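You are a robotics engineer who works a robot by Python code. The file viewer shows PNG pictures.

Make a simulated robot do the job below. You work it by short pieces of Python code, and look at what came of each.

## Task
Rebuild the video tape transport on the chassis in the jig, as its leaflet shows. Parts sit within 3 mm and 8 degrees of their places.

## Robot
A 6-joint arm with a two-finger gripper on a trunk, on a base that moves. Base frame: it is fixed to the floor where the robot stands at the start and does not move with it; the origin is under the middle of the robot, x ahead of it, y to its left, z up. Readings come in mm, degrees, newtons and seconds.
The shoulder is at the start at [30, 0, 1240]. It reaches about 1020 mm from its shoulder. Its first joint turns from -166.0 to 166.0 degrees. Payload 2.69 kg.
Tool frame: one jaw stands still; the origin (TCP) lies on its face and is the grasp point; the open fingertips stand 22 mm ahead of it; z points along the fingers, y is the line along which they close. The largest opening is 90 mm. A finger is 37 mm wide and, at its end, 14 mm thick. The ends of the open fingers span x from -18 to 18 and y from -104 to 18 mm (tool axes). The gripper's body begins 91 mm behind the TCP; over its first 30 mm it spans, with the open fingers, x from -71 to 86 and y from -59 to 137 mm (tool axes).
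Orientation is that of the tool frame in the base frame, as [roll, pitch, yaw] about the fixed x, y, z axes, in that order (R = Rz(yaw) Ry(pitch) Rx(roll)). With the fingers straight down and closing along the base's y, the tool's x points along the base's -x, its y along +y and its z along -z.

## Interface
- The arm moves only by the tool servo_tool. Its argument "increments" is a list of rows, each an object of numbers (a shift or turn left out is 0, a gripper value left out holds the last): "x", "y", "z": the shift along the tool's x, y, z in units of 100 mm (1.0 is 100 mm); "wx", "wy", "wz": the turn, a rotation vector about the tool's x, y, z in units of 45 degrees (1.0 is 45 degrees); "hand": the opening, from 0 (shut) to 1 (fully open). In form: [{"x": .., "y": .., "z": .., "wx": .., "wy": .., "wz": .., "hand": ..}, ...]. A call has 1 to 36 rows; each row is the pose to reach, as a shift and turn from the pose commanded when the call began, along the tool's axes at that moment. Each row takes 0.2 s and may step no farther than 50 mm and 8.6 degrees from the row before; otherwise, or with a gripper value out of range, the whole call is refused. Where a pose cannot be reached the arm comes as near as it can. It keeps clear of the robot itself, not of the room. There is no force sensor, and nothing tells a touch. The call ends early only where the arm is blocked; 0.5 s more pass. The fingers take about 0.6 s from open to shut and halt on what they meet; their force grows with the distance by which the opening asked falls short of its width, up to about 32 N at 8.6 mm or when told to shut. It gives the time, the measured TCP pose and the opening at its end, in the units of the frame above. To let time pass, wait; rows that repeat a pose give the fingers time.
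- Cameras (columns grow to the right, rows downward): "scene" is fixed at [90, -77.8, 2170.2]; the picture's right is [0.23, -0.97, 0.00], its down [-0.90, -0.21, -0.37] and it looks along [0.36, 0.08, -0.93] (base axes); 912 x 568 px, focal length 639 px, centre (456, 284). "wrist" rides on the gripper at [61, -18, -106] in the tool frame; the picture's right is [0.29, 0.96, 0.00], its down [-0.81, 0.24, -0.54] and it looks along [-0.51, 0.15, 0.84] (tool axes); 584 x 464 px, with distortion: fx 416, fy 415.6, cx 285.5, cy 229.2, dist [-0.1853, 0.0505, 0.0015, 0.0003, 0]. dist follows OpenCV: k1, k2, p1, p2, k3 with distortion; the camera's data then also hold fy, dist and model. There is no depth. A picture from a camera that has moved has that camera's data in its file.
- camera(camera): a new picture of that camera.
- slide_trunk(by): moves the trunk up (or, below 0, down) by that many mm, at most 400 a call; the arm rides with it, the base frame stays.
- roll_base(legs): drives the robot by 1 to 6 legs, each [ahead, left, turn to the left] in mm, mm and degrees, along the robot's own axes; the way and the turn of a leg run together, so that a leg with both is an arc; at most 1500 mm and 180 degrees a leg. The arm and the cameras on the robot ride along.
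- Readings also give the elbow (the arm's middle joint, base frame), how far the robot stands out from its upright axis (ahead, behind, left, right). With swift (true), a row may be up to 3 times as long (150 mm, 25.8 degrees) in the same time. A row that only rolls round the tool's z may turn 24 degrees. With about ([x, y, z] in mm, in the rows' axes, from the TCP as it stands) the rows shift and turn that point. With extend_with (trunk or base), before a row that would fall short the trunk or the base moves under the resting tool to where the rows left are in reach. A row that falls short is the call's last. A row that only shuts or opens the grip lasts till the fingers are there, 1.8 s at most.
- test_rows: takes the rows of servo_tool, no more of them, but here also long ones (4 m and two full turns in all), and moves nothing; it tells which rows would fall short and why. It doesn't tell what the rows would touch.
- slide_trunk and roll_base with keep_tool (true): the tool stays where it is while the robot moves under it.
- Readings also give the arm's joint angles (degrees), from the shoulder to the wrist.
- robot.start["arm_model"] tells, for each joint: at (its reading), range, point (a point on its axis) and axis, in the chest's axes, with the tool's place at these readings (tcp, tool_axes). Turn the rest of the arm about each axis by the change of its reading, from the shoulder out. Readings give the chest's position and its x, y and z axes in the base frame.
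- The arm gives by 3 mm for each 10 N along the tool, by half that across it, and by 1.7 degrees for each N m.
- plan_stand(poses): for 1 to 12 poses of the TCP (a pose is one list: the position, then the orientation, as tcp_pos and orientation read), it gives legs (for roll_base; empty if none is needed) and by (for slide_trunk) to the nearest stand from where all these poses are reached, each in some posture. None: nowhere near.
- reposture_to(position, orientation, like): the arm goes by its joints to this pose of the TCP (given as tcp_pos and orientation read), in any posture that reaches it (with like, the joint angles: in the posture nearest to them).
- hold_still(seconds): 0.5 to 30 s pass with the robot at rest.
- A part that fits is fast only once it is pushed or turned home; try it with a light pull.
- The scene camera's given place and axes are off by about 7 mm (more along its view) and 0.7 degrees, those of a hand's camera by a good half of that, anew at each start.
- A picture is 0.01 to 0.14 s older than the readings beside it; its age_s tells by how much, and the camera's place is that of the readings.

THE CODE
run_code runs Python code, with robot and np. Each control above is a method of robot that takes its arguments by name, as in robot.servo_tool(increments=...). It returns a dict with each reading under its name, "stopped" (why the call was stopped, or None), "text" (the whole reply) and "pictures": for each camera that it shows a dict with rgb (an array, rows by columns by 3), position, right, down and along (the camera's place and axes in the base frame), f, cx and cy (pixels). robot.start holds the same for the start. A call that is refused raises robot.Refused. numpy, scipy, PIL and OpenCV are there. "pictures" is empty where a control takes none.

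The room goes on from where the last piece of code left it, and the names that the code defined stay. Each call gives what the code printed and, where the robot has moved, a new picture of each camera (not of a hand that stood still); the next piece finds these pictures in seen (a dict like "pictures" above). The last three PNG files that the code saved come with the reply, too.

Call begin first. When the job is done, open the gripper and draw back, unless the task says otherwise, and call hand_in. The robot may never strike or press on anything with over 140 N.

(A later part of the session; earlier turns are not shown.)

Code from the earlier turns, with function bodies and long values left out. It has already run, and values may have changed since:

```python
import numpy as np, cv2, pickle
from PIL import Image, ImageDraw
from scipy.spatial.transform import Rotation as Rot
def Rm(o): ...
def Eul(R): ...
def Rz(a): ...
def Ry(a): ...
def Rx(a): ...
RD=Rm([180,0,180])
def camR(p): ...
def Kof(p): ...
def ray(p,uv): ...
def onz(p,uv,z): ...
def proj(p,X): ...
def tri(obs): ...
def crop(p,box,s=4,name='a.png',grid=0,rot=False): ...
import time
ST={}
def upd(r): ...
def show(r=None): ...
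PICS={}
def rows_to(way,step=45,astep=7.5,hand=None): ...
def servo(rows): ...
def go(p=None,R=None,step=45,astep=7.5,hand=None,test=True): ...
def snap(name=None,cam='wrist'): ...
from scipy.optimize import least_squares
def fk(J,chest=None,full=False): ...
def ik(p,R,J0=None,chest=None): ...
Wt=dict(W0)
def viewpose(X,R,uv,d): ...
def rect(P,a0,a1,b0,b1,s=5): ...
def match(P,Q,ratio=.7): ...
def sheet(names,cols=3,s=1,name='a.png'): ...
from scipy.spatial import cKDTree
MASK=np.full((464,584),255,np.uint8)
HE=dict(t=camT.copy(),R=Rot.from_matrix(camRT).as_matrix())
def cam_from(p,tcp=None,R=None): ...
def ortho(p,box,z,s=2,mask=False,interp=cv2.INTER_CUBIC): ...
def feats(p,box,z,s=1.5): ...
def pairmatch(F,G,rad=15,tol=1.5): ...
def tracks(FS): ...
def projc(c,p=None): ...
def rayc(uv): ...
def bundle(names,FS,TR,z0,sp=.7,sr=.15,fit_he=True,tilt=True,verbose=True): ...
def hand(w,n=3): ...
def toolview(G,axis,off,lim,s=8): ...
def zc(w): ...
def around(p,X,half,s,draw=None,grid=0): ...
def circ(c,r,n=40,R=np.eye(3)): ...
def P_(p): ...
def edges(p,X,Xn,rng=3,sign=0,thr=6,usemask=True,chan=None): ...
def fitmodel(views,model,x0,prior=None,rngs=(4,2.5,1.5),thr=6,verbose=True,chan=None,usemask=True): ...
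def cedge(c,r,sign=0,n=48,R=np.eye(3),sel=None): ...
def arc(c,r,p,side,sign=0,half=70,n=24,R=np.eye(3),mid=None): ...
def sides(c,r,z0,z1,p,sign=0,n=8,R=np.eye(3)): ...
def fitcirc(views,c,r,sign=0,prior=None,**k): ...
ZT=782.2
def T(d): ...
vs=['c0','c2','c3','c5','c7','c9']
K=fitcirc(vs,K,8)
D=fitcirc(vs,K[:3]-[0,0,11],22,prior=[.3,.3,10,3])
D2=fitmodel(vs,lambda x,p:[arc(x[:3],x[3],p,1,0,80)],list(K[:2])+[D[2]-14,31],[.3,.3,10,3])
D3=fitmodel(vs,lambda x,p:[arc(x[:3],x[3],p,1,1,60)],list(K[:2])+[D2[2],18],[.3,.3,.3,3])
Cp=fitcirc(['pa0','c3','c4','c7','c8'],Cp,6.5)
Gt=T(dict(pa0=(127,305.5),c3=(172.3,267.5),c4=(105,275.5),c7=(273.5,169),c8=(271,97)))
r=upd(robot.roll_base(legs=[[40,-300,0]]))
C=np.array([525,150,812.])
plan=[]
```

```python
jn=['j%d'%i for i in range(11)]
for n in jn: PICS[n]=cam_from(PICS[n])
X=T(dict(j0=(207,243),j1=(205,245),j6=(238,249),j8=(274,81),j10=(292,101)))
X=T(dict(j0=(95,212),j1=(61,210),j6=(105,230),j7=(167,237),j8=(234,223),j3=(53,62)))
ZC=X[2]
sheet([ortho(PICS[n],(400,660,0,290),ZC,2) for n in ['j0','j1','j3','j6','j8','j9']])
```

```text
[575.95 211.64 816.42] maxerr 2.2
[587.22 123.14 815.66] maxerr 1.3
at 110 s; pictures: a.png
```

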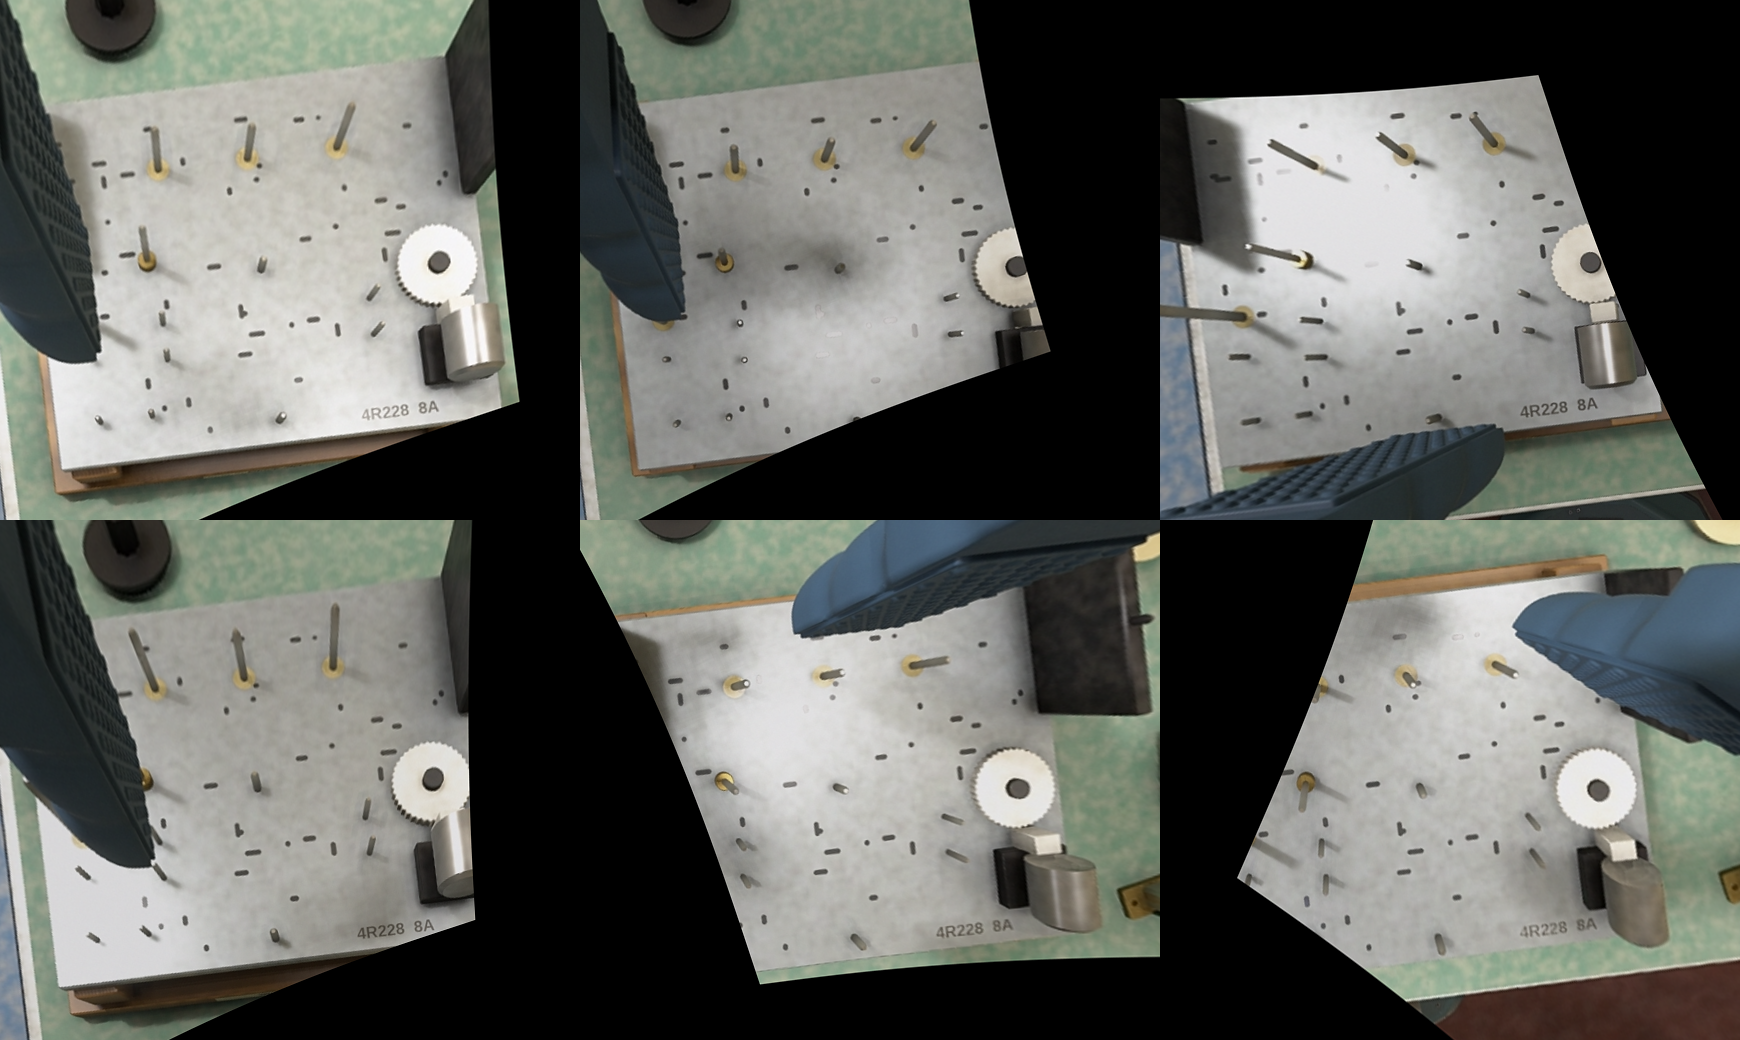

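```python
mp=r'''
from matplotlib.path import Path as MPath
'''
mp=r'''
CHP=np.array([[427,257],[449,47],[629,68],[607,279]],'float32')
def inpoly(P,X,m=0): return np.array([cv2.pointPolygonTest(P,(float(a),float(b)),True)>m for a,b in X[:,:2]],bool)
def footprint(p,z,maxd=520):
    uv=[(u,v) for u in np.linspace(0,583,8) for v in np.linspace(0,463,8)]
    v=ray(p,uv); l=(z-p['position'][2])/np.minimum(v[:,2],-.35); X=p['position']+v*np.minimum(l,maxd)[:,None]
    return (max(X[:,0].min(),250),min(X[:,0].max(),1090),max(X[:,1].min(),-720),min(X[:,1].max(),900))
def feats2(p,box,z,s,ct):
    im,_,uv=ortho(p,box,z,s,True); m=cv2.remap(p.get('mask',MASK),uv[...,0],uv[...,1],cv2.INTER_NEAREST)
    g=np.log(cv2.cvtColor(im,cv2.COLOR_RGB2GRAY).astype('float32')+8); g=np.clip(128+500*(cv2.GaussianBlur(g,(0,0),.8)-cv2.GaussianBlur(g,(0,0),8*s)),0,255).astype('uint8')
    m=cv2.erode(m,np.ones((13,13),np.uint8))
    sf=cv2.SIFT_create(contrastThreshold=ct); seen_=set(); kk=[]
    for a in sf.detect(g,m):
        key=(round(a.pt[0],1),round(a.pt[1],1))
        if key in seen_ or a.size>9.5*s or a.size<1.5*s: continue
        seen_.add(key); a.angle=0; kk.append(a)
    if not kk: return np.zeros((0,3)),np.zeros((0,2)),np.zeros((0,128))
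    k,d=sf.compute(g,kk); pt=np.array([a.pt for a in k])-.25
    X=np.c_[box[1]-pt[:,1]/s,box[3]-pt[:,0]/s,np.full(len(pt),z)]
    v=p['position']-X; ok=v[:,2]/np.linalg.norm(v,axis=1)>.45
    return X[ok],np.atleast_2d(proj(p,X))[ok],(d/np.linalg.norm(d,axis=1)[:,None])[ok]
def allfeats(p):
    F=feats2(p,footprint(p,ZT),ZT,1.5,.03)
    if len(F[0]): k=~inpoly(CHP,onz(p,F[1],ZC).reshape(-1,3),-3); F=tuple(a[k] for a in F)
    G=feats2(p,(415,640,35,290),ZC,2,.02)
    if len(G[0]): k=inpoly(CHP,G[0],3); G=tuple(a[k] for a in G)
    return F,G
def pairmatch(F,G,rad=10,tol=1.0,nmin=12):
    if len(F[0])<nmin or len(G[0])<nmin: return []
    pr=cKDTree(F[0][:,:2]).sparse_distance_matrix(cKDTree(G[0][:,:2]),rad,output_type='ndarray')
    if len(pr)<nmin: return []
    i,j=pr['i'],pr['j']; s=(F[2][i]*G[2][j]).sum(1); k=s>.88; i,j,s=i[k],j[k],s[k]
    o=np.argsort(-s); i,j=i[o],j[o]; _,u=np.unique(i,return_index=True); u.sort(); i,j=i[u],j[u]; _,u=np.unique(j,return_index=True); i,j=i[u],j[u]
    if len(i)<nmin: return []
    H,inl=cv2.findHomography(F[0][i,:2],G[0][j,:2],cv2.RANSAC,tol)
    if H is None or inl.sum()<nmin: return []
    inl=inl.ravel()>0
    return list(zip(i[inl],j[inl]))
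def bundle2(names,sp=.7,sr=.13):
    N=len(names); OB=[]; k0=0; pl=[]; TRS=[]
    for L in (0,1):
        FS=[FE[n][L] for n in names]; TR=tracks(FS); TRS+=[(L,t) for t in TR]
    for k,(L,t) in enumerate(TRS):
        for a,i in t: OB.append((k,a,L)+tuple(FE[names[a]][L][1][i]))
    OB=np.array(OB); ti,vi,li=OB[:,:3].astype(int).T; rc=rayc(OB[:,3:])
    Ps=np.array([PICS[n]['tcp'] for n in names]); Rs=np.array([PICS[n]['R'] for n in names])
    def cams(x):
        d=x[10:].reshape(N,6); R=Rot.from_rotvec(np.radians(d[:,3:])).as_matrix()@Rs; P=Ps+d[:,:3]
        t=HE['t']+x[:3]; M=HE['R']@Rot.from_rotvec(np.radians(x[3:6])).as_matrix()
        return P+R@t,R@M,t,M
    w=np.ones(len(OB))
    def err(x):
        o,M,_,_=cams(x); v=np.einsum('nij,nj->ni',M[vi],rc); o=o[vi]
        n=np.where(li[:,None]==0,[0,0,1.],[np.radians(x[8]),np.radians(x[9]),1]); q=np.where(li[:,None]==0,[0,0,ZT+x[6]],[528,163,ZC+x[7]])
        l=((q-o)*n).sum(1)/(v*n).sum(1); X=o+v*l[:,None]
        ww=(416/l)**2*w*np.abs(v[:,2]/np.linalg.norm(v,axis=1))
        m=np.stack([np.bincount(ti,ww*X[:,j])/np.bincount(ti,ww) for j in range(3)],1)
        c=np.einsum('nji,nj->ni',M[vi],m[ti]-o)
        return 416*(c[:,:2]/c[:,2:]-rc[:,:2]),m
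    def f(x):
        d=x[10:].reshape(N,6)
        return np.r_[(err(x)[0]*np.sqrt(w)[:,None]).ravel()/.4,(d[:,:3]/sp).ravel(),(d[:,3:]/sr).ravel(),x[:3]/4,x[3:6]/.5,x[8:10]/.5]
    x=np.zeros(10+6*N)
    for it in range(7):
        r=f(x); Jm=np.stack([(f(x+1e-4*np.eye(len(x))[j])-r)/1e-4 for j in range(len(x))],1)
        x=x-np.linalg.solve(Jm.T@Jm,Jm.T@r); e=np.linalg.norm(err(x)[0],axis=1); w=1/(1+(e/max(.4,2-it*.5))**2)**2
    sd=np.sqrt(np.diag(np.linalg.inv(Jm.T@Jm)))
    print('med err',np.median(e[li==0]),np.median(e[li==1]),'HE',x[:6],'+-',sd[:6],'ZT',ZT+x[6],'ZC',ZC+x[7],'tilt',x[8:10],sd[6:10])
    for a,n in enumerate(names): print(n,x[10+6*a:16+6*a],((vi==a)&(li==0)).sum(),((vi==a)&(li==1)).sum())
    return x,cams(x),err(x)[1],TRS,e,ti
'''
exec(mp)
names=['c%d'%i for i in range(11)]+['pa0']+jn
t0=time.time(); FE={n:allfeats(PICS[n]) for n in names}; print(time.time()-t0)
x,cm,XM,TRS,e,ti=bundle2(names); print(time.time()-t0)
```

```text
29.32045555114746
med err 0.12646999190713432 0.1769198489266723 HE [ 0.33  0.11 -2.03 -0.07  0.01  0.06] +- [0.21 0.21 0.91 0.03 0.04 0.05] ZT 783.6130096336409 ZC 817.6735941589069 tilt [-0.04 -0.01] [0.87 0.87 0.03 0.03]
c0 [-0.03  0.33 -0.4   0.07 -0.02 -0.08] 787 0
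c1 [-0.3  -0.13 -0.46 -0.03  0.01  0.07] 863 0
c2 [-0.02 -0.28  0.81 -0.03 -0.02 -0.08] 720 0
c3 [-0.79  0.23  0.31 -0.06  0.01  0.02] 474 0
c4 [-0.03 -1.37  0.73  0.09 -0.01 -0.08] 697 0
c5 [ 0.4   0.17 -0.83  0.01 -0.08 -0.2 ] 1080 0
c6 [ 0.2  -0.15  0.02 -0.01 -0.23  0.03] 1127 0
c7 [-0.23 -0.61  0.67  0.04 -0.01  0.28] 555 0
c8 [-0.18  0.05  0.94  0.04  0.03  0.07] 637 0
c9 [ 0.17  0.53  1.    0.09 -0.13  0.1 ] 576 45
c10 [-0.17 -0.31  0.19 -0.04  0.15 -0.27] 789 202
pa0 [ 0.15  0.94  0.25 -0.01  0.04 -0.06] 439 0
j0 [ 1.02  0.88 -0.14 -0.03 -0.06  0.04] 894 261
j1 [ 0.68 -0.55  0.46  0.02 -0.09  0.05] 710 142
j2 [-0.5   0.02 -0.41  0.05  0.09 -0.05] 295 184
j3 [-0.16  1.03 -0.49 -0.2   0.   -0.15] 495 160
j4 [-1.08 -0.69 -0.92 -0.09  0.02 -0.12] 218 192
j5 [ 0.18 -0.25 -0.77  0.06  0.08  0.04] 187 101
j6 [ 0.15 -0.94  0.72  0.07 -0.13  0.17] 746 237
j7 [ 1.15  0.19 -1.35  0.06 -0.06 -0.09] 536 133
j8 [-0.22 -0.57  0.4  -0.07  0.06  0.29] 312 174
j9 [-0.38  0.84 -0.21 -0.14  0.07  0.06] 367 189
j10 [-0.    0.65 -0.51  0.07  0.01 -0.12] 278 174
39.38911962509155
at 110 s; pictures: none, as the robot has not moved
```

```python
HE['t'],HE['R']=cm[2],cm[3]; camT=HE['t']; Wt['position']=HE['t']; Wt['right'],Wt['down'],Wt['along']=HE['R'].T
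ZT+=x[6]; ZC+=x[7]; print(HE['t'],ZT,ZC)
def setcam(p,o,M):
    p['position']=o; p['right'],p['down'],p['along']=M.T
    p['Rv']=M@HE['R'].T; p['tv']=o-p['Rv']@HE['t']
for n,o,M in zip(names,cm[0],cm[1]): setcam(PICS[n],o,M)
MAP=[[[],[]],[[],[]]]
emax=np.bincount(ti,e)/np.bincount(ti)
for k,(L,t) in enumerate(TRS):
    if emax[k]>.45: continue
    X=XM[k].copy(); X[2]=(ZT,ZC)[L]
    d=np.mean([FE[names[a]][L][2][i] for a,i in t],0); MAP[L][0].append(X); MAP[L][1].append(d/np.linalg.norm(d))
MAP=[[np.array(a),np.array(b)] for a,b in MAP]; print([len(m[0]) for m in MAP])
loc=r'''
def localize(p,verbose=True,planes=(0,1),rad=8,add=False):
    q=cam_from(p); F=allfeats(q); X=[];uv=[];cnt=[]
    for L in planes:
        m=pairmatch(F[L],(MAP[L][0],None,MAP[L][1]),rad=rad,nmin=8); cnt.append(len(m))
        for i,j in m: X.append(MAP[L][0][j]); uv.append(F[L][1][i])
    X=np.array(X).reshape(-1,3); uv=np.array(uv).reshape(-1,2)
    def cam(x):
        R=Rot.from_rotvec(np.radians(x[3:])).as_matrix()@p['R']; return p['tcp']+x[:3]+R@HE['t'],R@HE['R']
    def er(x):
        o,M=cam(x); return projc((X-o)@M)-uv
    x=np.zeros(6); w=np.ones(len(X)); e=np.zeros(1); sd=np.ones(6)
    if len(X):
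        for it in range(5):
            s=least_squares(lambda x:np.r_[(er(x)*w[:,None]).ravel()/.3,x[:3]/.8,x[3:]/.15],x,method='lm'); x=s.x
            e=np.linalg.norm(er(x),axis=1); w=1/(1+(e/max(.45,2-it*.6))**2)
        sd=np.sqrt(np.diag(np.linalg.inv(s.jac.T@s.jac)))
    setcam(p,*cam(x)); p['dev']=x; p['sd']=sd; p['nloc']=len(X)
    if verbose: print('loc',p['tv'],'dev',x,'sd',sd[:3],cnt,'e %.2f'%np.median(e))
    if add:
        Xn=onz(p,F[0][1],ZT); d=cKDTree(MAP[0][0][:,:2]).query(Xn[:,:2])[0]; k=d>2.5
        MAP[0][0]=np.r_[MAP[0][0],Xn[k]]; MAP[0][1]=np.r_[MAP[0][1],F[0][2][k]]
    return p
'''
exec(loc)
t0=time.time(); localize(dict(PICS['j3'])); print(time.time()-t0,PICS['j3']['tv'])
O=np.median([ortho(PICS[n],(410,640,35,290),ZC,5) for n in ['j0','j1','j2','j3','j6','j7','j8','j9','j10']],0).astype('uint8')
for xx in range(420,640,20):
    cv2.putText(O,str(xx),(0,(640-xx)*5),0,.5,(255,0,0))
    for yy in range(40,290,20): cv2.drawMarker(O,((290-yy)*5,(640-xx)*5),(255,0,0),0,7); cv2.putText(O,str(yy),((290-yy)*5,12),0,.5,(255,0,0))
Image.fromarray(O).save('a.png')
```

```text
[  66.22  -15.99 -113.34] 783.6130096336409 817.6735941589069
[3361, 406]
loc [461.74 106.15 922.48] dev [-0.16  1.05 -0.52 -0.2   0.01 -0.15] sd [0.05 0.03 0.09] [449, 118] e 0.13
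0.8920323848724365 [461.74 106.13 922.51]
at 110 s; pictures: a.png
```

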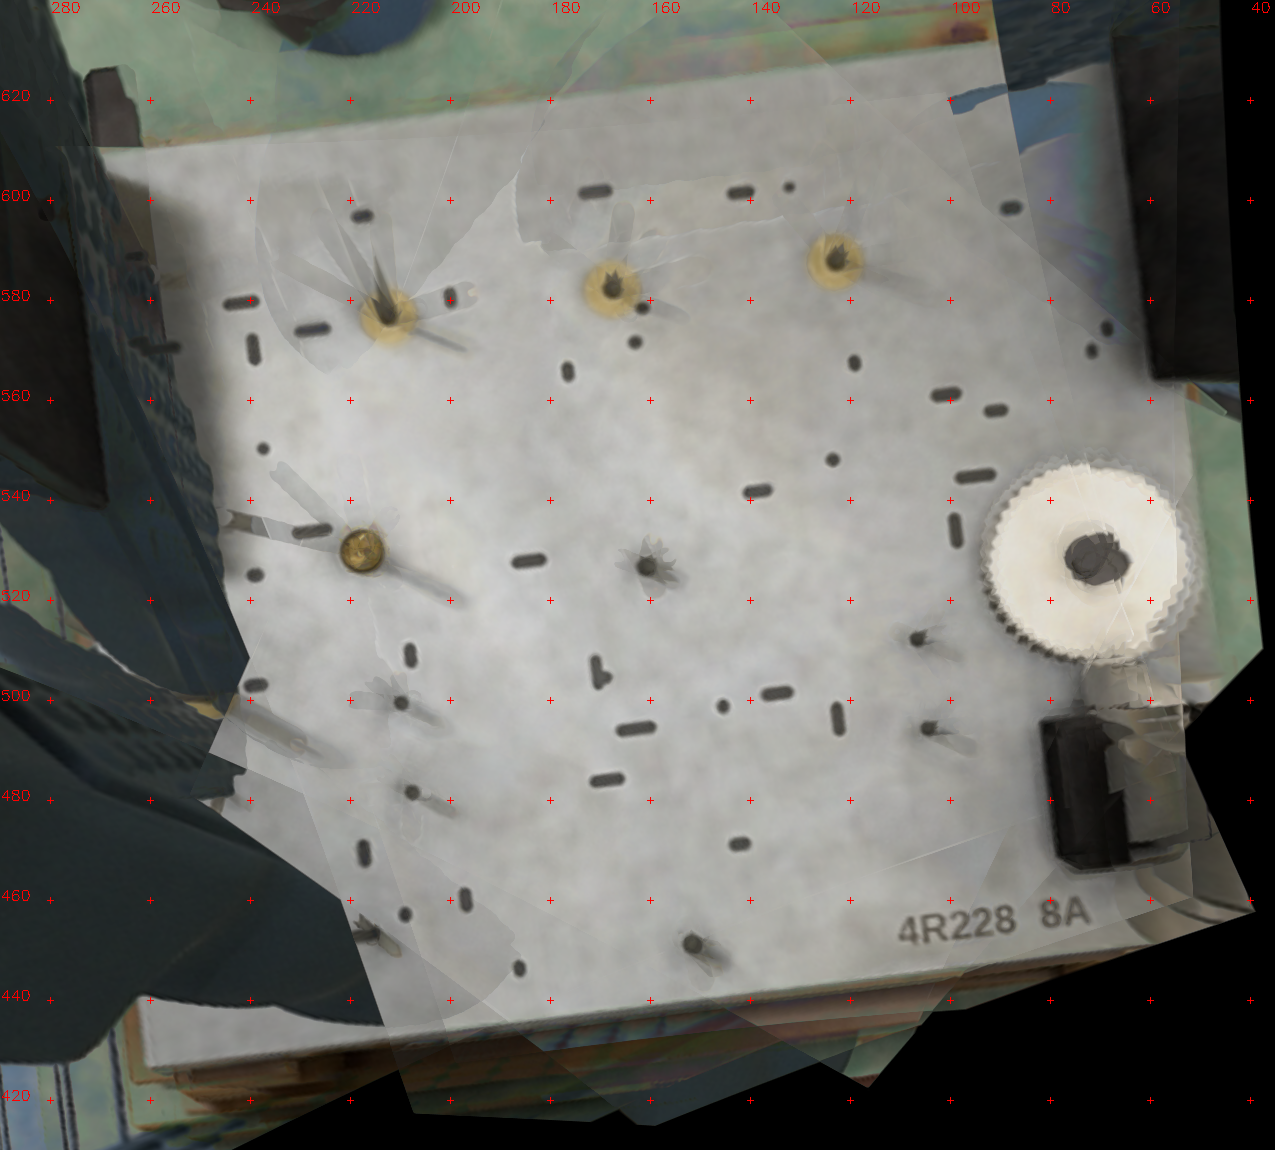

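```python
PIN0=dict(reelL=(576.7,212.3,20),idler=(582.2,167.6,16),reelR=(587.7,122.9,20),capstan=(530,217.6,25),drumB=(526.7,160.6,7),drumF=(451.2,151.5,7),gLB=(499.4,209.7,10),gLF=(481.5,207.5,10),gRB=(512.2,106.5,10),gRF=(494.3,104.3,10),headR=(453.3,216.2,6),headL=(450.1,242,6),post=(499,249.8,30),tab=(479.4,247.5,7))
PIN={}
for k,(a,b,h) in PIN0.items():
    vv=[n for n in jn+['c10','c9'] if np.hypot(*(PICS[n]['position'][:2]-[a,b]))>55]
    print(k,end=' ');f=fitmodel(vv,lambda x,p:[sides(np.array([x[0],x[1],ZC]),x[2],4.5 if h>12 else 1.5,h-1.5,p,1)],[a,b,1.6],rngs=(2.5,1.5,1))
    PIN[k]=f
def sideview(p,c,hw=8,h0=-3,h1=42,s=8):
    p=P_(p); d=np.array(c[:2])-p['position'][:2]; d/=np.linalg.norm(d); t=np.array([d[1],-d[0],0])
    A,B=np.meshgrid(np.arange(-hw,hw,1/s),np.arange(h1,h0,-1/s)); X=np.array(c)+A.reshape(-1,1)*t+B.reshape(-1,1)*[0,0,1]
    uv=proj(p,X).reshape(A.shape+(2,)).astype('float32'); im=cv2.remap(p['rgb'],uv[...,0],uv[...,1],cv2.INTER_CUBIC).copy()
    for b in range(int(np.ceil(h0/5))*5,int(h1),5): y=int((h1-b)*s); cv2.line(im,(0,y),(10,y),(255,0,0)); cv2.putText(im,str(b),(10,y+4),0,.35,(255,0,0))
    cv2.line(im,(int(hw*s),0),(int(hw*s),10),(255,0,0))
    return im
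sheet([sideview(n,[*PIN[k][:2],ZC]) for n in ['j5','j3','j10','j6'] for k in PIN],len(PIN))
```

```text
reelL fit [576.67 212.31   1.91] sd [0.04 0.05 0.03] n 158 med 0.07
idler fit [582.18 167.65   1.93] sd [0.03 0.04 0.02] n 208 med 0.09
reelR fit [587.66 123.03   1.93] sd [0.03 0.04 0.02] n 192 med 0.07
capstan fit [529.71 217.56   1.68] sd [0.04 0.05 0.03] n 146 med 0.1
drumB fit [526.64 160.79   1.94] sd [0.03 0.04 0.02] n 208 med 0.07
drumF fit [451.24 151.51   1.94] sd [0.03 0.04 0.02] n 176 med 0.08
gLB fit [499.44 209.78   1.42] sd [0.04 0.05 0.03] n 163 med 0.09
gLF fit [481.6  207.58   1.44] sd [0.04 0.04 0.03] n 159 med 0.08
gRB fit [512.15 106.65   1.44] sd [0.03 0.04 0.02] n 192 med 0.06
gRF fit [494.29 104.5    1.44] sd [0.03 0.04 0.02] n 183 med 0.07
headR fit [453.41 215.18   1.41] sd [0.04 0.06 0.03] n 128 med 0.07
headL fit [450.25 241.1    1.41] sd [0.05 0.08 0.04] n 112 med 0.1
post fit [501.7  248.45   2.43] sd [0.05 0.17 0.04] n 85 med 0.09
tab fit [481.86 246.04   1.41] sd [0.05 0.09 0.04] n 99 med 0.08
at 110 s; pictures: a.png
```

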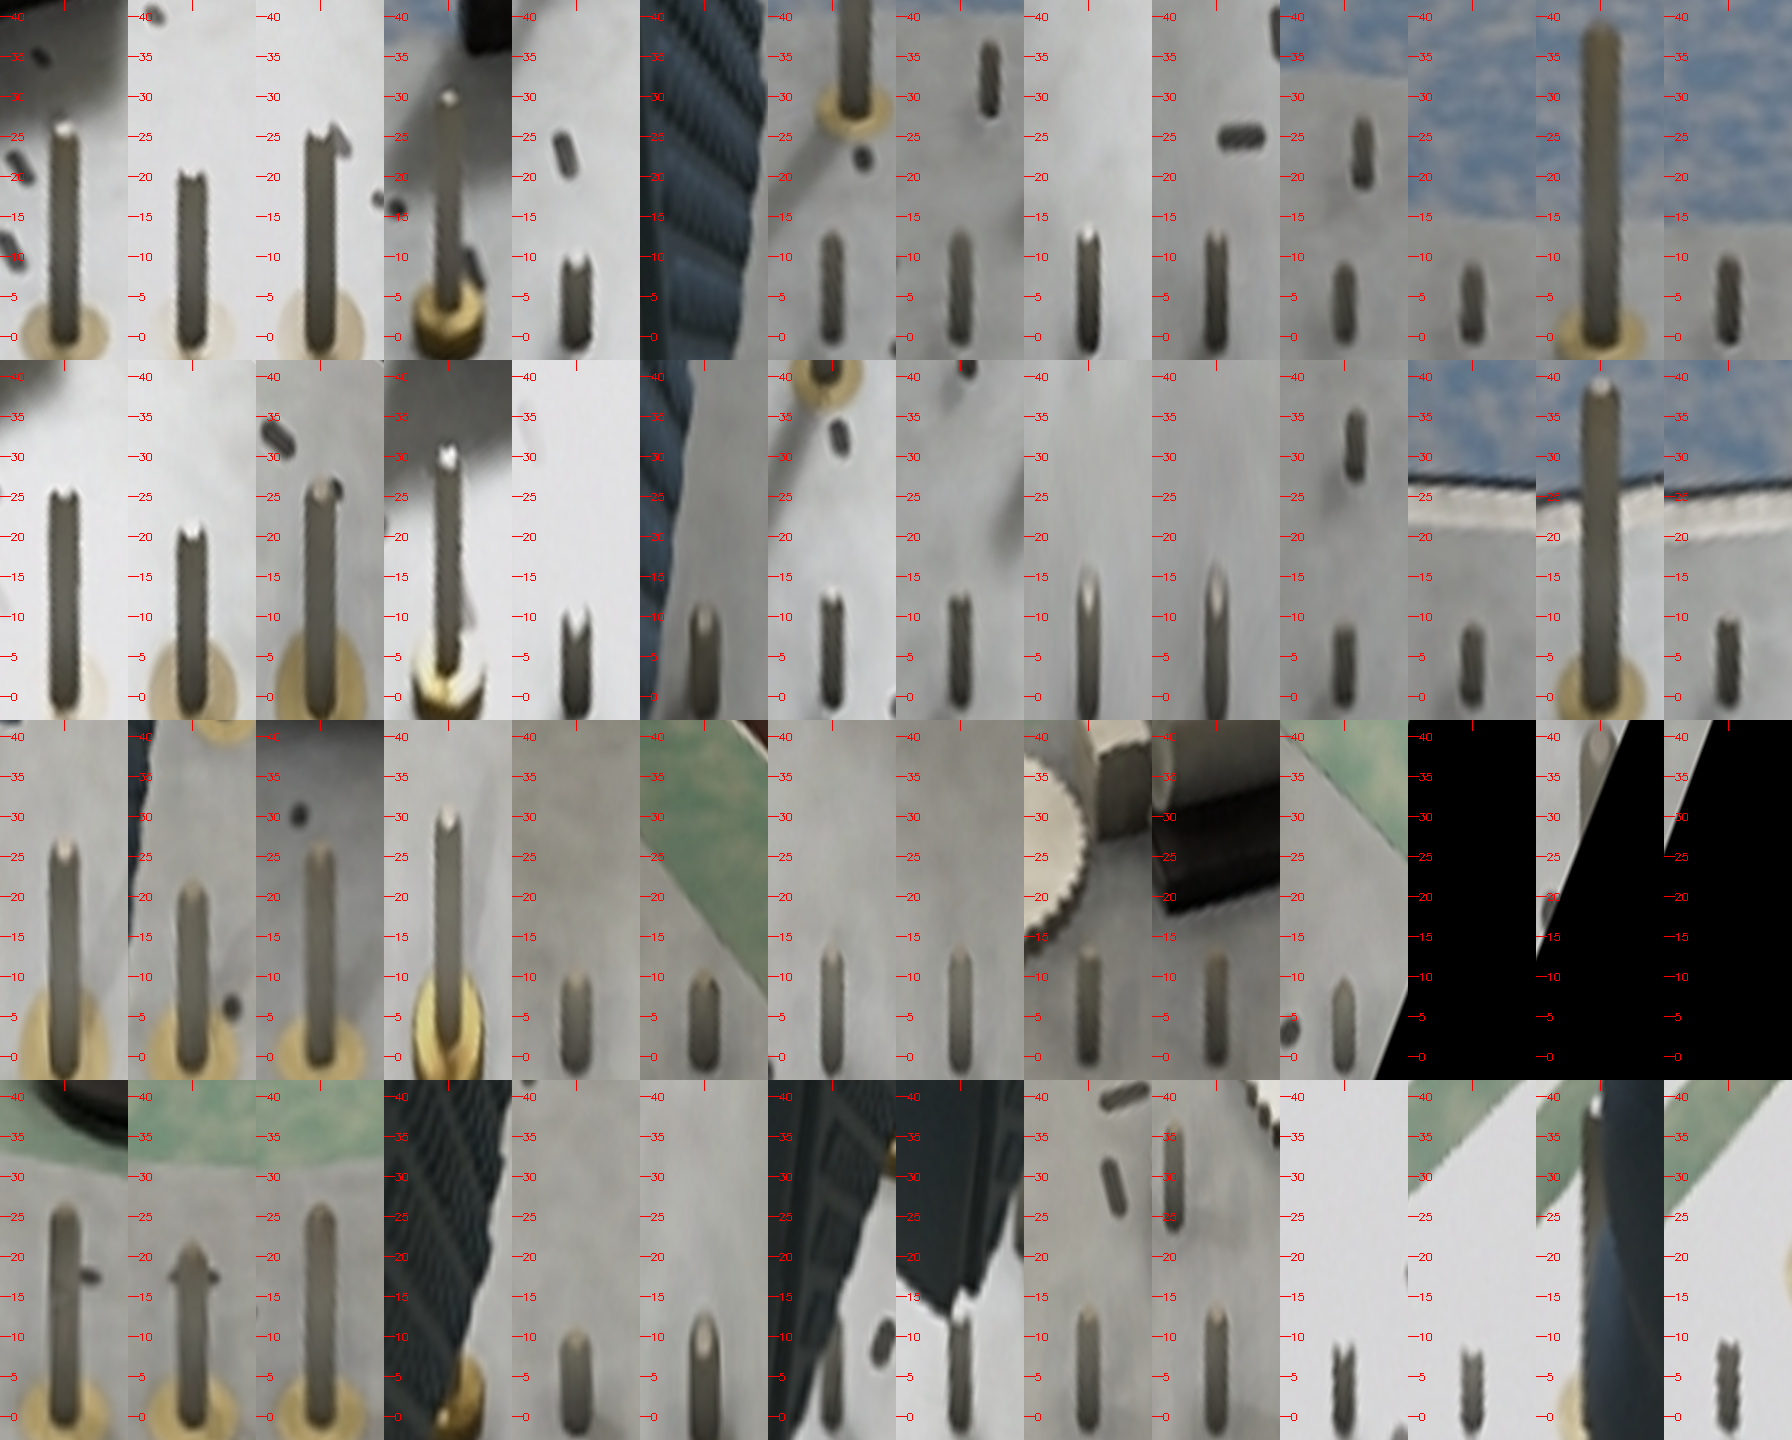

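```python
lk=r'''
def look(name=None,verbose=True,mask=None,**k):
    p=snap(name)
    if mask is not None: p['mask']=mask
    else: p['mask']=gmask(ST['w'])
    localize(p,verbose,**k); ST['p']=p['tv'].copy(); ST['R']=p['Rv'].copy(); return p
def gmask(w,extra=None):
    m=MASK.copy(); a=np.arctan2(-(w+9)+48,zc(w)+79); pts=[]
    for l in (0,20,40,60,80,98):
        for o in (-18,11):
            for xx in (-24,24):
                pts.append([xx,-48+l*np.sin(a)+o*np.cos(a),-79+l*np.cos(a)-o*np.sin(a)])
    def fill(pts):
        c=(np.array(pts,float)-HE['t'])@HE['R']; c[:,2]=np.maximum(c[:,2],5); n=c[:,:2]/c[:,2:]; r=np.linalg.norm(n,axis=1); n*=np.minimum(1,1.3/r)[:,None]
        uv=projc(np.c_[n,np.ones(len(n))]); cv2.fillConvexPoly(m,cv2.convexHull(uv.astype('int32')),0)
    fill(pts)
    for e_ in (extra or HELD): fill(e_)
    return m
HELD=[]
def rerr(R,Rt): return np.degrees(Rot.from_matrix(R@Rt.T).as_rotvec())
'''
exec(lk)
go([540,260,980],Rz(-40)@RD); go([470,370,930],RD); go([470,365,860],RD)
P=look(); prev=P['tv']; pR=P['Rv']
for d in [(0,0,0),(0,0,0),(1,0,0),(1,0,0),(-1,0,0),(-.5,0,0),(0,.5,0),(0,.5,0),(0,-1,0),(0,0,-1),(0,0,-1),(0,0,1),(0,0,-10),(0,0,-10)]:
    go(ST['p']+d,test=False); P=look(verbose=False); print(d,'moved',P['tv']-prev,'rot',rerr(P['Rv'],pR),'dev',P['dev'],P['nloc']); prev=P['tv']; pR=P['Rv']
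```

```text
loc [472.75 363.62 859.3 ] dev [-0.05  0.02  0.6  -0.09  0.01 -0.07] sd [0.03 0.04 0.05] [367, 0] e 0.19
(0, 0, 0) moved [-1.48 -0.82  0.53] rot [-0.   -0.01 -0.01] dev [-0.43 -1.1  -0.26 -0.09  0.01 -0.08] 387
(0, 0, 0) moved [0.17 0.01 0.06] rot [-0. -0. -0.] dev [-0.46 -1.09 -0.2  -0.09  0.   -0.08] 387
(1, 0, 0) moved [ 0.    0.02 -0.04] rot [ 0.01 -0.01 -0.  ] dev [-0.45 -1.17 -0.24 -0.08 -0.01 -0.08] 369
(1, 0, 0) moved [ 1.33 -0.12 -0.27] rot [0.01 0.   0.01] dev [ 0.98  0.22  0.19 -0.08 -0.01 -0.07] 359
(-1, 0, 0) moved [-1.26  0.3   0.52] rot [-0.01  0.01 -0.01] dev [ 0.12 -0.28  0.21 -0.09  0.   -0.08] 380
(-0.5, 0, 0) moved [-0.03  0.71 -0.36] rot [-0. -0. -0.] dev [ 0.09  0.83 -0.05 -0.09  0.   -0.09] 375
(0, 0.5, 0) moved [ 0.02 -0.03  0.01] rot [ 0.   -0.01  0.01] dev [ 0.11  0.8  -0.03 -0.09 -0.   -0.08] 372
(0, 0.5, 0) moved [-0.22  0.79  0.06] rot [-0. -0.  0.] dev [ 0.19 -0.11 -0.18  0.01 -0.   -0.07] 379
(0, -1, 0) moved [-0.81 -0.42  0.37] rot [0.   0.01 0.  ] dev [ 0.09  0.06  1.19 -0.09  0.   -0.07] 396
(0, 0, -1) moved [ 0.19 -0.46 -1.37] rot [ 0.02 -0.02 -0.  ] dev [-0.12 -0.1   0.52 -0.07 -0.01 -0.07] 384
(0, 0, -1) moved [ 0.29 -0.47 -1.46] rot [0.   0.01 0.  ] dev [-0.03 -1.37 -0.04 -0.07 -0.01 -0.07] 375
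(0, 0, 1) moved [-0.05  0.68  1.78] rot [-0.01 -0.   -0.01] dev [ 0.12 -0.59  0.64 -0.09 -0.01 -0.08] 378
(0, 0, -10) moved [ -0.24  -0.74 -10.83] rot [0.   0.05 0.01] dev [ 0.58  0.17 -0.09  0.02  0.04 -0.07] 314
(0, 0, -10) moved [  0.48  -0.16 -10.07] rot [ 0.02 -0.04 -0.  ] dev [-0.43  0.82  0.34 -0.06 -0.   -0.07] 265
at 122 s; pictures: scene, wrist
```

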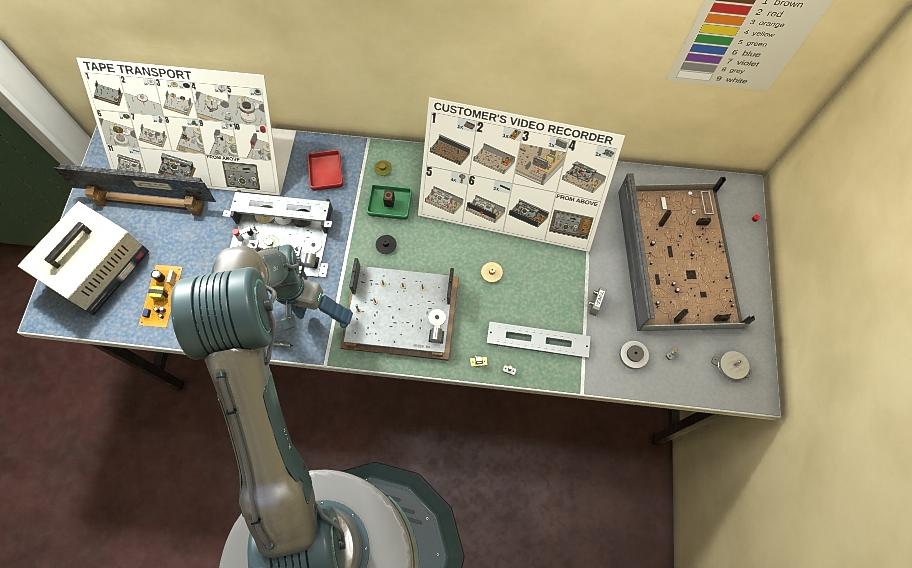

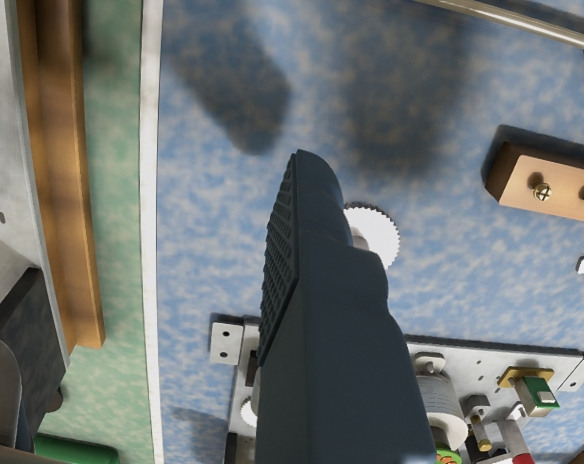

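```python
tgt=np.array([471,363,850.]); cmd=np.zeros(3); P=look(verbose=False); p0=P['tv']
for d in [(0,0,10),(0,0,0),(0,0,0),(0,0,0),(0,5,0),(0,0,0),(0,-5,0),(5,0,0),(-5,0,0),(0,0,-5),(0,0,5)]:
    go(ST['p']+d,test=False); cmd+=d; a=look(verbose=False)['tv']; t1=ST['r']['t']; upd(robot.hold_still(seconds=1.0)); P=look(verbose=False)
    print(d,'err',a-p0-cmd,'after hold',P['tv']-p0-cmd,'read',P['tcp']-p0-cmd,ST['r']['joint angles'],ST['r']['chest position'],t1)
```

```text
(0, 0, 10) err [-1.55  0.53 -0.07] after hold [-0.25  0.49  0.44] read [-0.57  1.73  0.63] [-25.4, 39.4, 0.0, 112.4, 0.1, 28.0, 24.6] [-13.9, 155.6, 1112.8] 122.4
(0, 0, 0) err [-0.27  0.5   0.47] after hold [-0.27  0.49  0.45] read [-0.57  1.73  0.63] [-25.4, 39.4, 0.0, 112.4, 0.1, 28.0, 24.6] [-13.9, 155.6, 1112.8] 123.6
(0, 0, 0) err [-0.24  0.47  0.44] after hold [-0.24  0.49  0.45] read [-0.57  1.73  0.63] [-25.4, 39.4, 0.0, 112.4, 0.1, 28.0, 24.6] [-13.9, 155.6, 1112.8] 124.9
(0, 0, 0) err [-0.26  0.48  0.41] after hold [-0.26  0.48  0.42] read [-0.57  1.73  0.63] [-25.4, 39.4, 0.0, 112.4, 0.1, 28.0, 24.6] [-13.9, 155.6, 1112.8] 126.2
(0, 5, 0) err [-0.16  0.77  0.08] after hold [-0.3   0.23  0.08] read [0.43 0.93 1.23] [-25.9, 39.6, 0.0, 112.0, 0.1, 28.1, 25.1] [-13.9, 155.7, 1112.8] 127.7
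(0, 0, 0) err [-0.29  0.23  0.08] after hold [-0.3   0.24  0.07] read [-0.17 -0.07  0.73] [-25.9, 39.6, 0.0, 112.0, 0.1, 28.1, 25.1] [-13.9, 155.7, 1112.8] 129.0
(0, -5, 0) err [-0.3   0.15  0.74] after hold [-0.18  0.73  0.66] read [-0.07  0.83  1.13] [-25.4, 39.4, 0.0, 112.4, 0.1, 28.0, 24.7] [-13.9, 155.6, 1112.8] 130.5
(5, 0, 0) err [-0.43  0.22  1.18] after hold [-0.62 -0.09  0.87] read [-0.97  0.33  1.23] [-25.1, 39.7, 0.0, 111.7, 0.1, 28.4, 24.4] [-13.9, 155.6, 1112.8] 132.0
(-5, 0, 0) err [-0.31  0.67  0.89] after hold [-0.21  0.66  0.95] read [-0.87  1.03  1.03] [-25.4, 39.4, 0.0, 112.4, 0.1, 28.0, 24.7] [-13.9, 155.6, 1112.8] 133.7
(0, 0, -5) err [0.07 0.19 1.06] after hold [-0.16  0.01  1.16] read [-0.97 -0.17  1.93] [-25.3, 39.9, 0.0, 112.4, 0.1, 27.5, 24.6] [-13.9, 155.6, 1112.8] 135.2
(0, 0, 5) err [-0.32  0.68  1.16] after hold [-0.25  0.64  0.81] read [-0.17  0.63  0.03] [-25.4, 39.4, 0.0, 112.4, 0.1, 28.0, 24.7] [-13.9, 155.6, 1112.8] 136.6
at 138 s; pictures: scene, wrist
```

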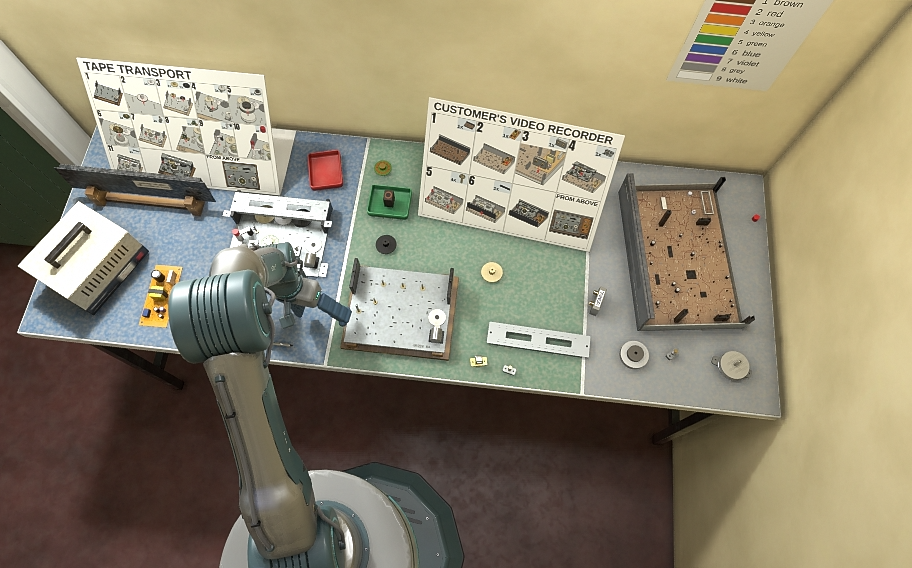

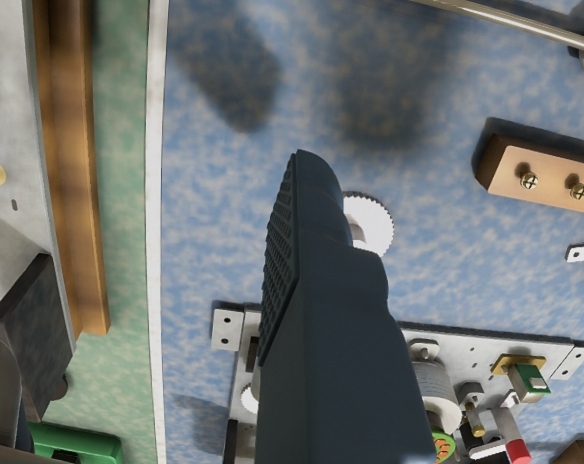

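```python
lk2=r'''
def rest(t=0.8): return upd(robot.hold_still(seconds=t))
def see(name=None,verbose=False,t=0.8,**k):
    rest(t); return look(name,verbose,**k)
def rel(d,R=None,**k):
    return go(ST['p']+np.array(d,float),R,test=False,**k)
def fine(p,R,tol=.3,n=4,name=None,verbose=True,rtol=.15,**k):
    p=np.array(p,float); P=see(name,**k)
    for i in range(n):
        e=p-P['tv']
        if np.abs(e).max()<tol and np.abs(rerr(R,P['Rv'])).max()<rtol: break
        go(p,R,test=False,step=10); P=see(name,**k)
    if verbose: print('fine err',P['tv']-p,rerr(P['Rv'],R),'n',P['nloc'],'sd',P['sd'][:3],'it',i)
    return P
'''
exec(lk2)
hand(20); go([470,355,815],RD); P=fine([470,355,809.5],RD); z=P['tv'][2]
for i in range(8):
    rel([0,0,-1]); z-=1; P=see(); print('cmd %.2f'%z,P['tv'],'tip-table %.2f'%(P['tv'][2]-22-ZT),rerr(P['Rv'],RD),P['tcp'][2],P['nloc'])
    if P['tv'][2]-z>2: break
PICS['touch']=P
rel([0,0,30])
```

```text
fine err [ 0.17 -0.28  0.82] [0.04 0.01 0.19] n 128 sd [0.04 0.07 0.1 ] it 3
cmd 809.32 [470.28 354.17 808.22] tip-table 2.61 [ 0.02 -0.    0.17] 808.1 125
cmd 808.32 [470.19 354.71 807.79] tip-table 2.18 [ 0.04 -0.02  0.18] 807.8 125
cmd 807.32 [470.32 354.29 806.52] tip-table 0.91 [0.03 0.01 0.19] 807.4 120
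cmd 806.32 [469.75 354.52 805.36] tip-table -0.25 [ 0.05 -0.    0.2 ] 806.6 124
cmd 805.32 [469.8  354.14 804.  ] tip-table -1.61 [ 0.03 -0.01  0.17] 803.7 115
cmd 804.32 [469.84 354.11 803.96] tip-table -1.65 [ 0.05 -0.01  0.19] 803.7 112
cmd 803.32 [469.73 354.   803.83] tip-table -1.79 [ 0.13 -0.07  0.16] 803.6 114
cmd 802.32 [469.75 353.98 803.84] tip-table -1.78 [ 0.06 -0.03  0.21] 803.6 120
at 156 s; pictures: scene, wrist
```

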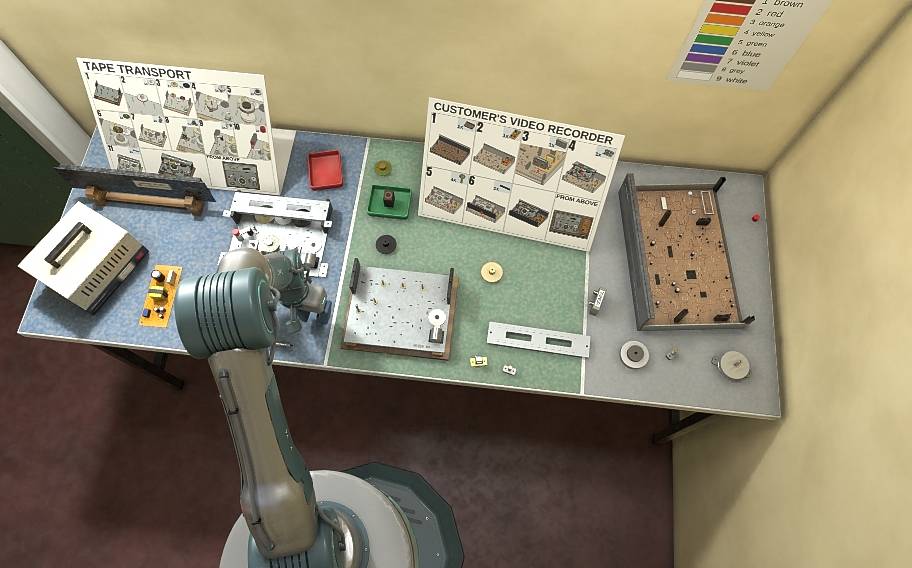

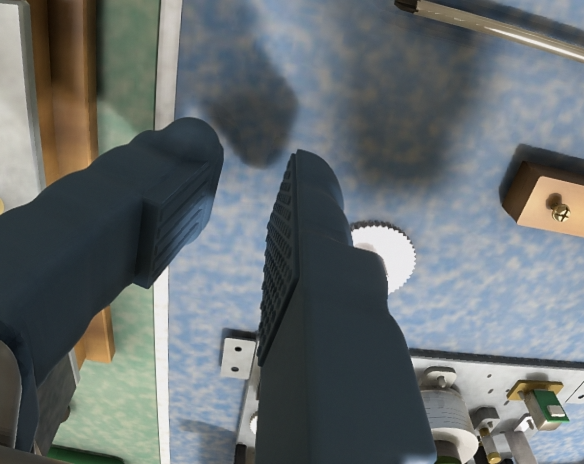

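```python
TIP=20.4
def tv(n):
    p=dict(P_(n)); p['position']=HE['t']; p['right'],p['down'],p['along']=HE['R'].T; return p
def sph(c,r,p,a0,a1,n=20):
    d=c-p['position']; L=np.linalg.norm(d); d/=L; e1=p['right']-d*(d@p['right']); e1/=np.linalg.norm(e1); e2=np.cross(d,e1)
    t=np.radians(np.linspace(a0,a1,n)); u=np.outer(np.cos(t),e1)+np.outer(np.sin(t),e2); c2=c-d*r*r/L; r2=r*np.sqrt(1-(r/L)**2)
    return c2+r2*u,c2+(r2+.3)*u,0
gv=[tv('gw%d'%w) for w in (0,12,20,30,45,60)]
def ballc(x,w): # bx, pivot y, pivot z, arm, r, y0
    yc=x[5]-w-x[4]; return np.array([x[0],yc,x[2]+np.sqrt(x[3]**2-(yc-x[1])**2)])
xb=fitmodel(gv,lambda x,p:[sph(ballc(x,p['w']),x[4],p,-140,-40)],[14,-48,-80.6,88.3,9,0],[2,3,3,3,1,1],rngs=(8,4,2,1),usemask=False)
for w in (0,8,14,20,30,44,62): print(w,ballc(xb,w),TIP-ballc(xb,w)[2])
ims=[around(p,[10,-p['w']/2-5,5],130,2.3,draw=[sph(ballc(xb,p['w']),xb[4],p,-180,180,60)[0],[[16.5,0,TIP]],[[-16.5,0,TIP]],[[0,0,0]]]) for p in gv]
sheet(ims)
```

```text
fit [ 11.15 -49.31 -79.18  90.6    9.82  -2.01] sd [0.27 0.38 1.93 1.86 0.19 0.24] n 102 med 0.22
0 [ 11.15 -11.83   3.3 ] 17.098844090080966
8 [ 11.15 -19.83   6.49] 13.913938020283759
14 [ 11.15 -25.83   8.32] 12.079560773714327
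20 [ 11.15 -31.83   9.71] 10.686907802668237
30 [ 11.15 -41.83  11.11] 9.294831741825327
44 [ 11.15 -55.83  11.18] 9.221696627491205
62 [ 11.15 -73.83   8.03] 12.36976076472272
at 156 s; pictures: a.png
```

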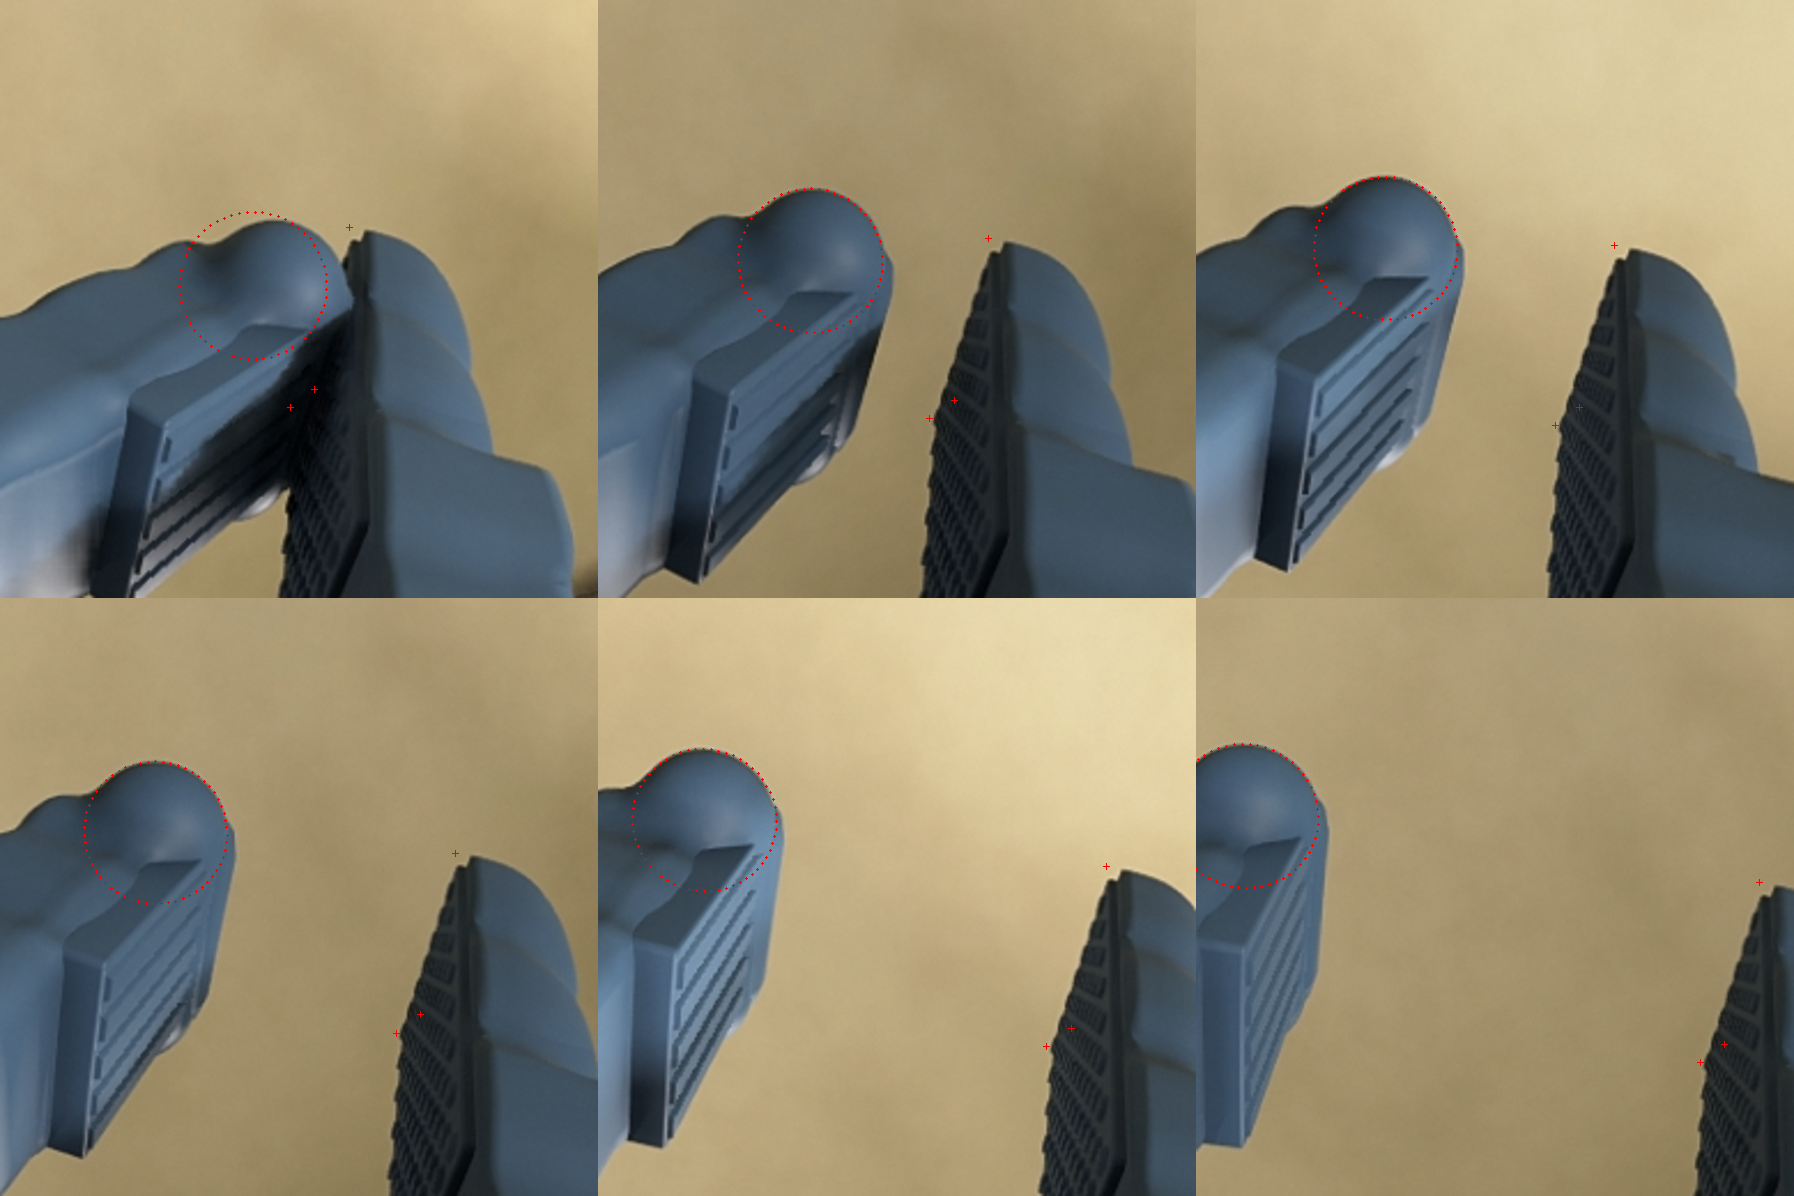

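```python
def zc(w): return -80.6+np.sqrt(88.3**2-(39-w)**2)
vs=['c1','c4','c7','c8','c9','c10']
h=fitcirc(vs,[506,411,801.6],2.2,+1); t=fitmodel(vs,lambda x,p:[arc(x[:3],x[3],p,1,-1,50)],list(h[:3])+[7],[.1,.1,.1,3]); d=fitcirc(vs,[h[0],h[1],787],21.7,-1)
print(h[2]-ZT,d[2]-ZT)
RA=Rz(-83)@RD
def tcp_for(X,R,off): return np.array(X,float)-R@np.array(off,float)
hand(28); go([480,370,880],RD)
G=np.array([h[0],h[1],ZT+3.6])
go(tcp_for(G,RA,[0,-9,TIP+50]),RA); see('wg0'); go(tcp_for(G,RA,[0,-9,TIP+20]),RA)
P=fine(tcp_for(G,RA,[0,-9,TIP+20]),RA,tol=.6,name='wg1')
sheet([around(P,G+[0,0,10],90,4,draw=[circ(h[:3],7),circ(h[:3],2.2),circ(d[:3],d[3])])],1)
```

```text
fit [505.93 410.91 801.63   2.22] sd [0.03 0.05 0.1  0.02] n 288 med 0.09
fit [505.88 410.96 801.64   7.04] sd [0.05 0.05 0.09 0.05] n 143 med 0.09
fit [505.92 410.91 787.22  21.75] sd [0.03 0.05 0.11 0.02] n 288 med 0.11
18.017228755297424 3.6075990910053406
fine err [-0.12 -0.1   0.66] [-0.15 -0.18  0.29] n 99 sd [0.05 0.06 0.13] it 3
at 168 s; pictures: scene, wrist, a.png
```

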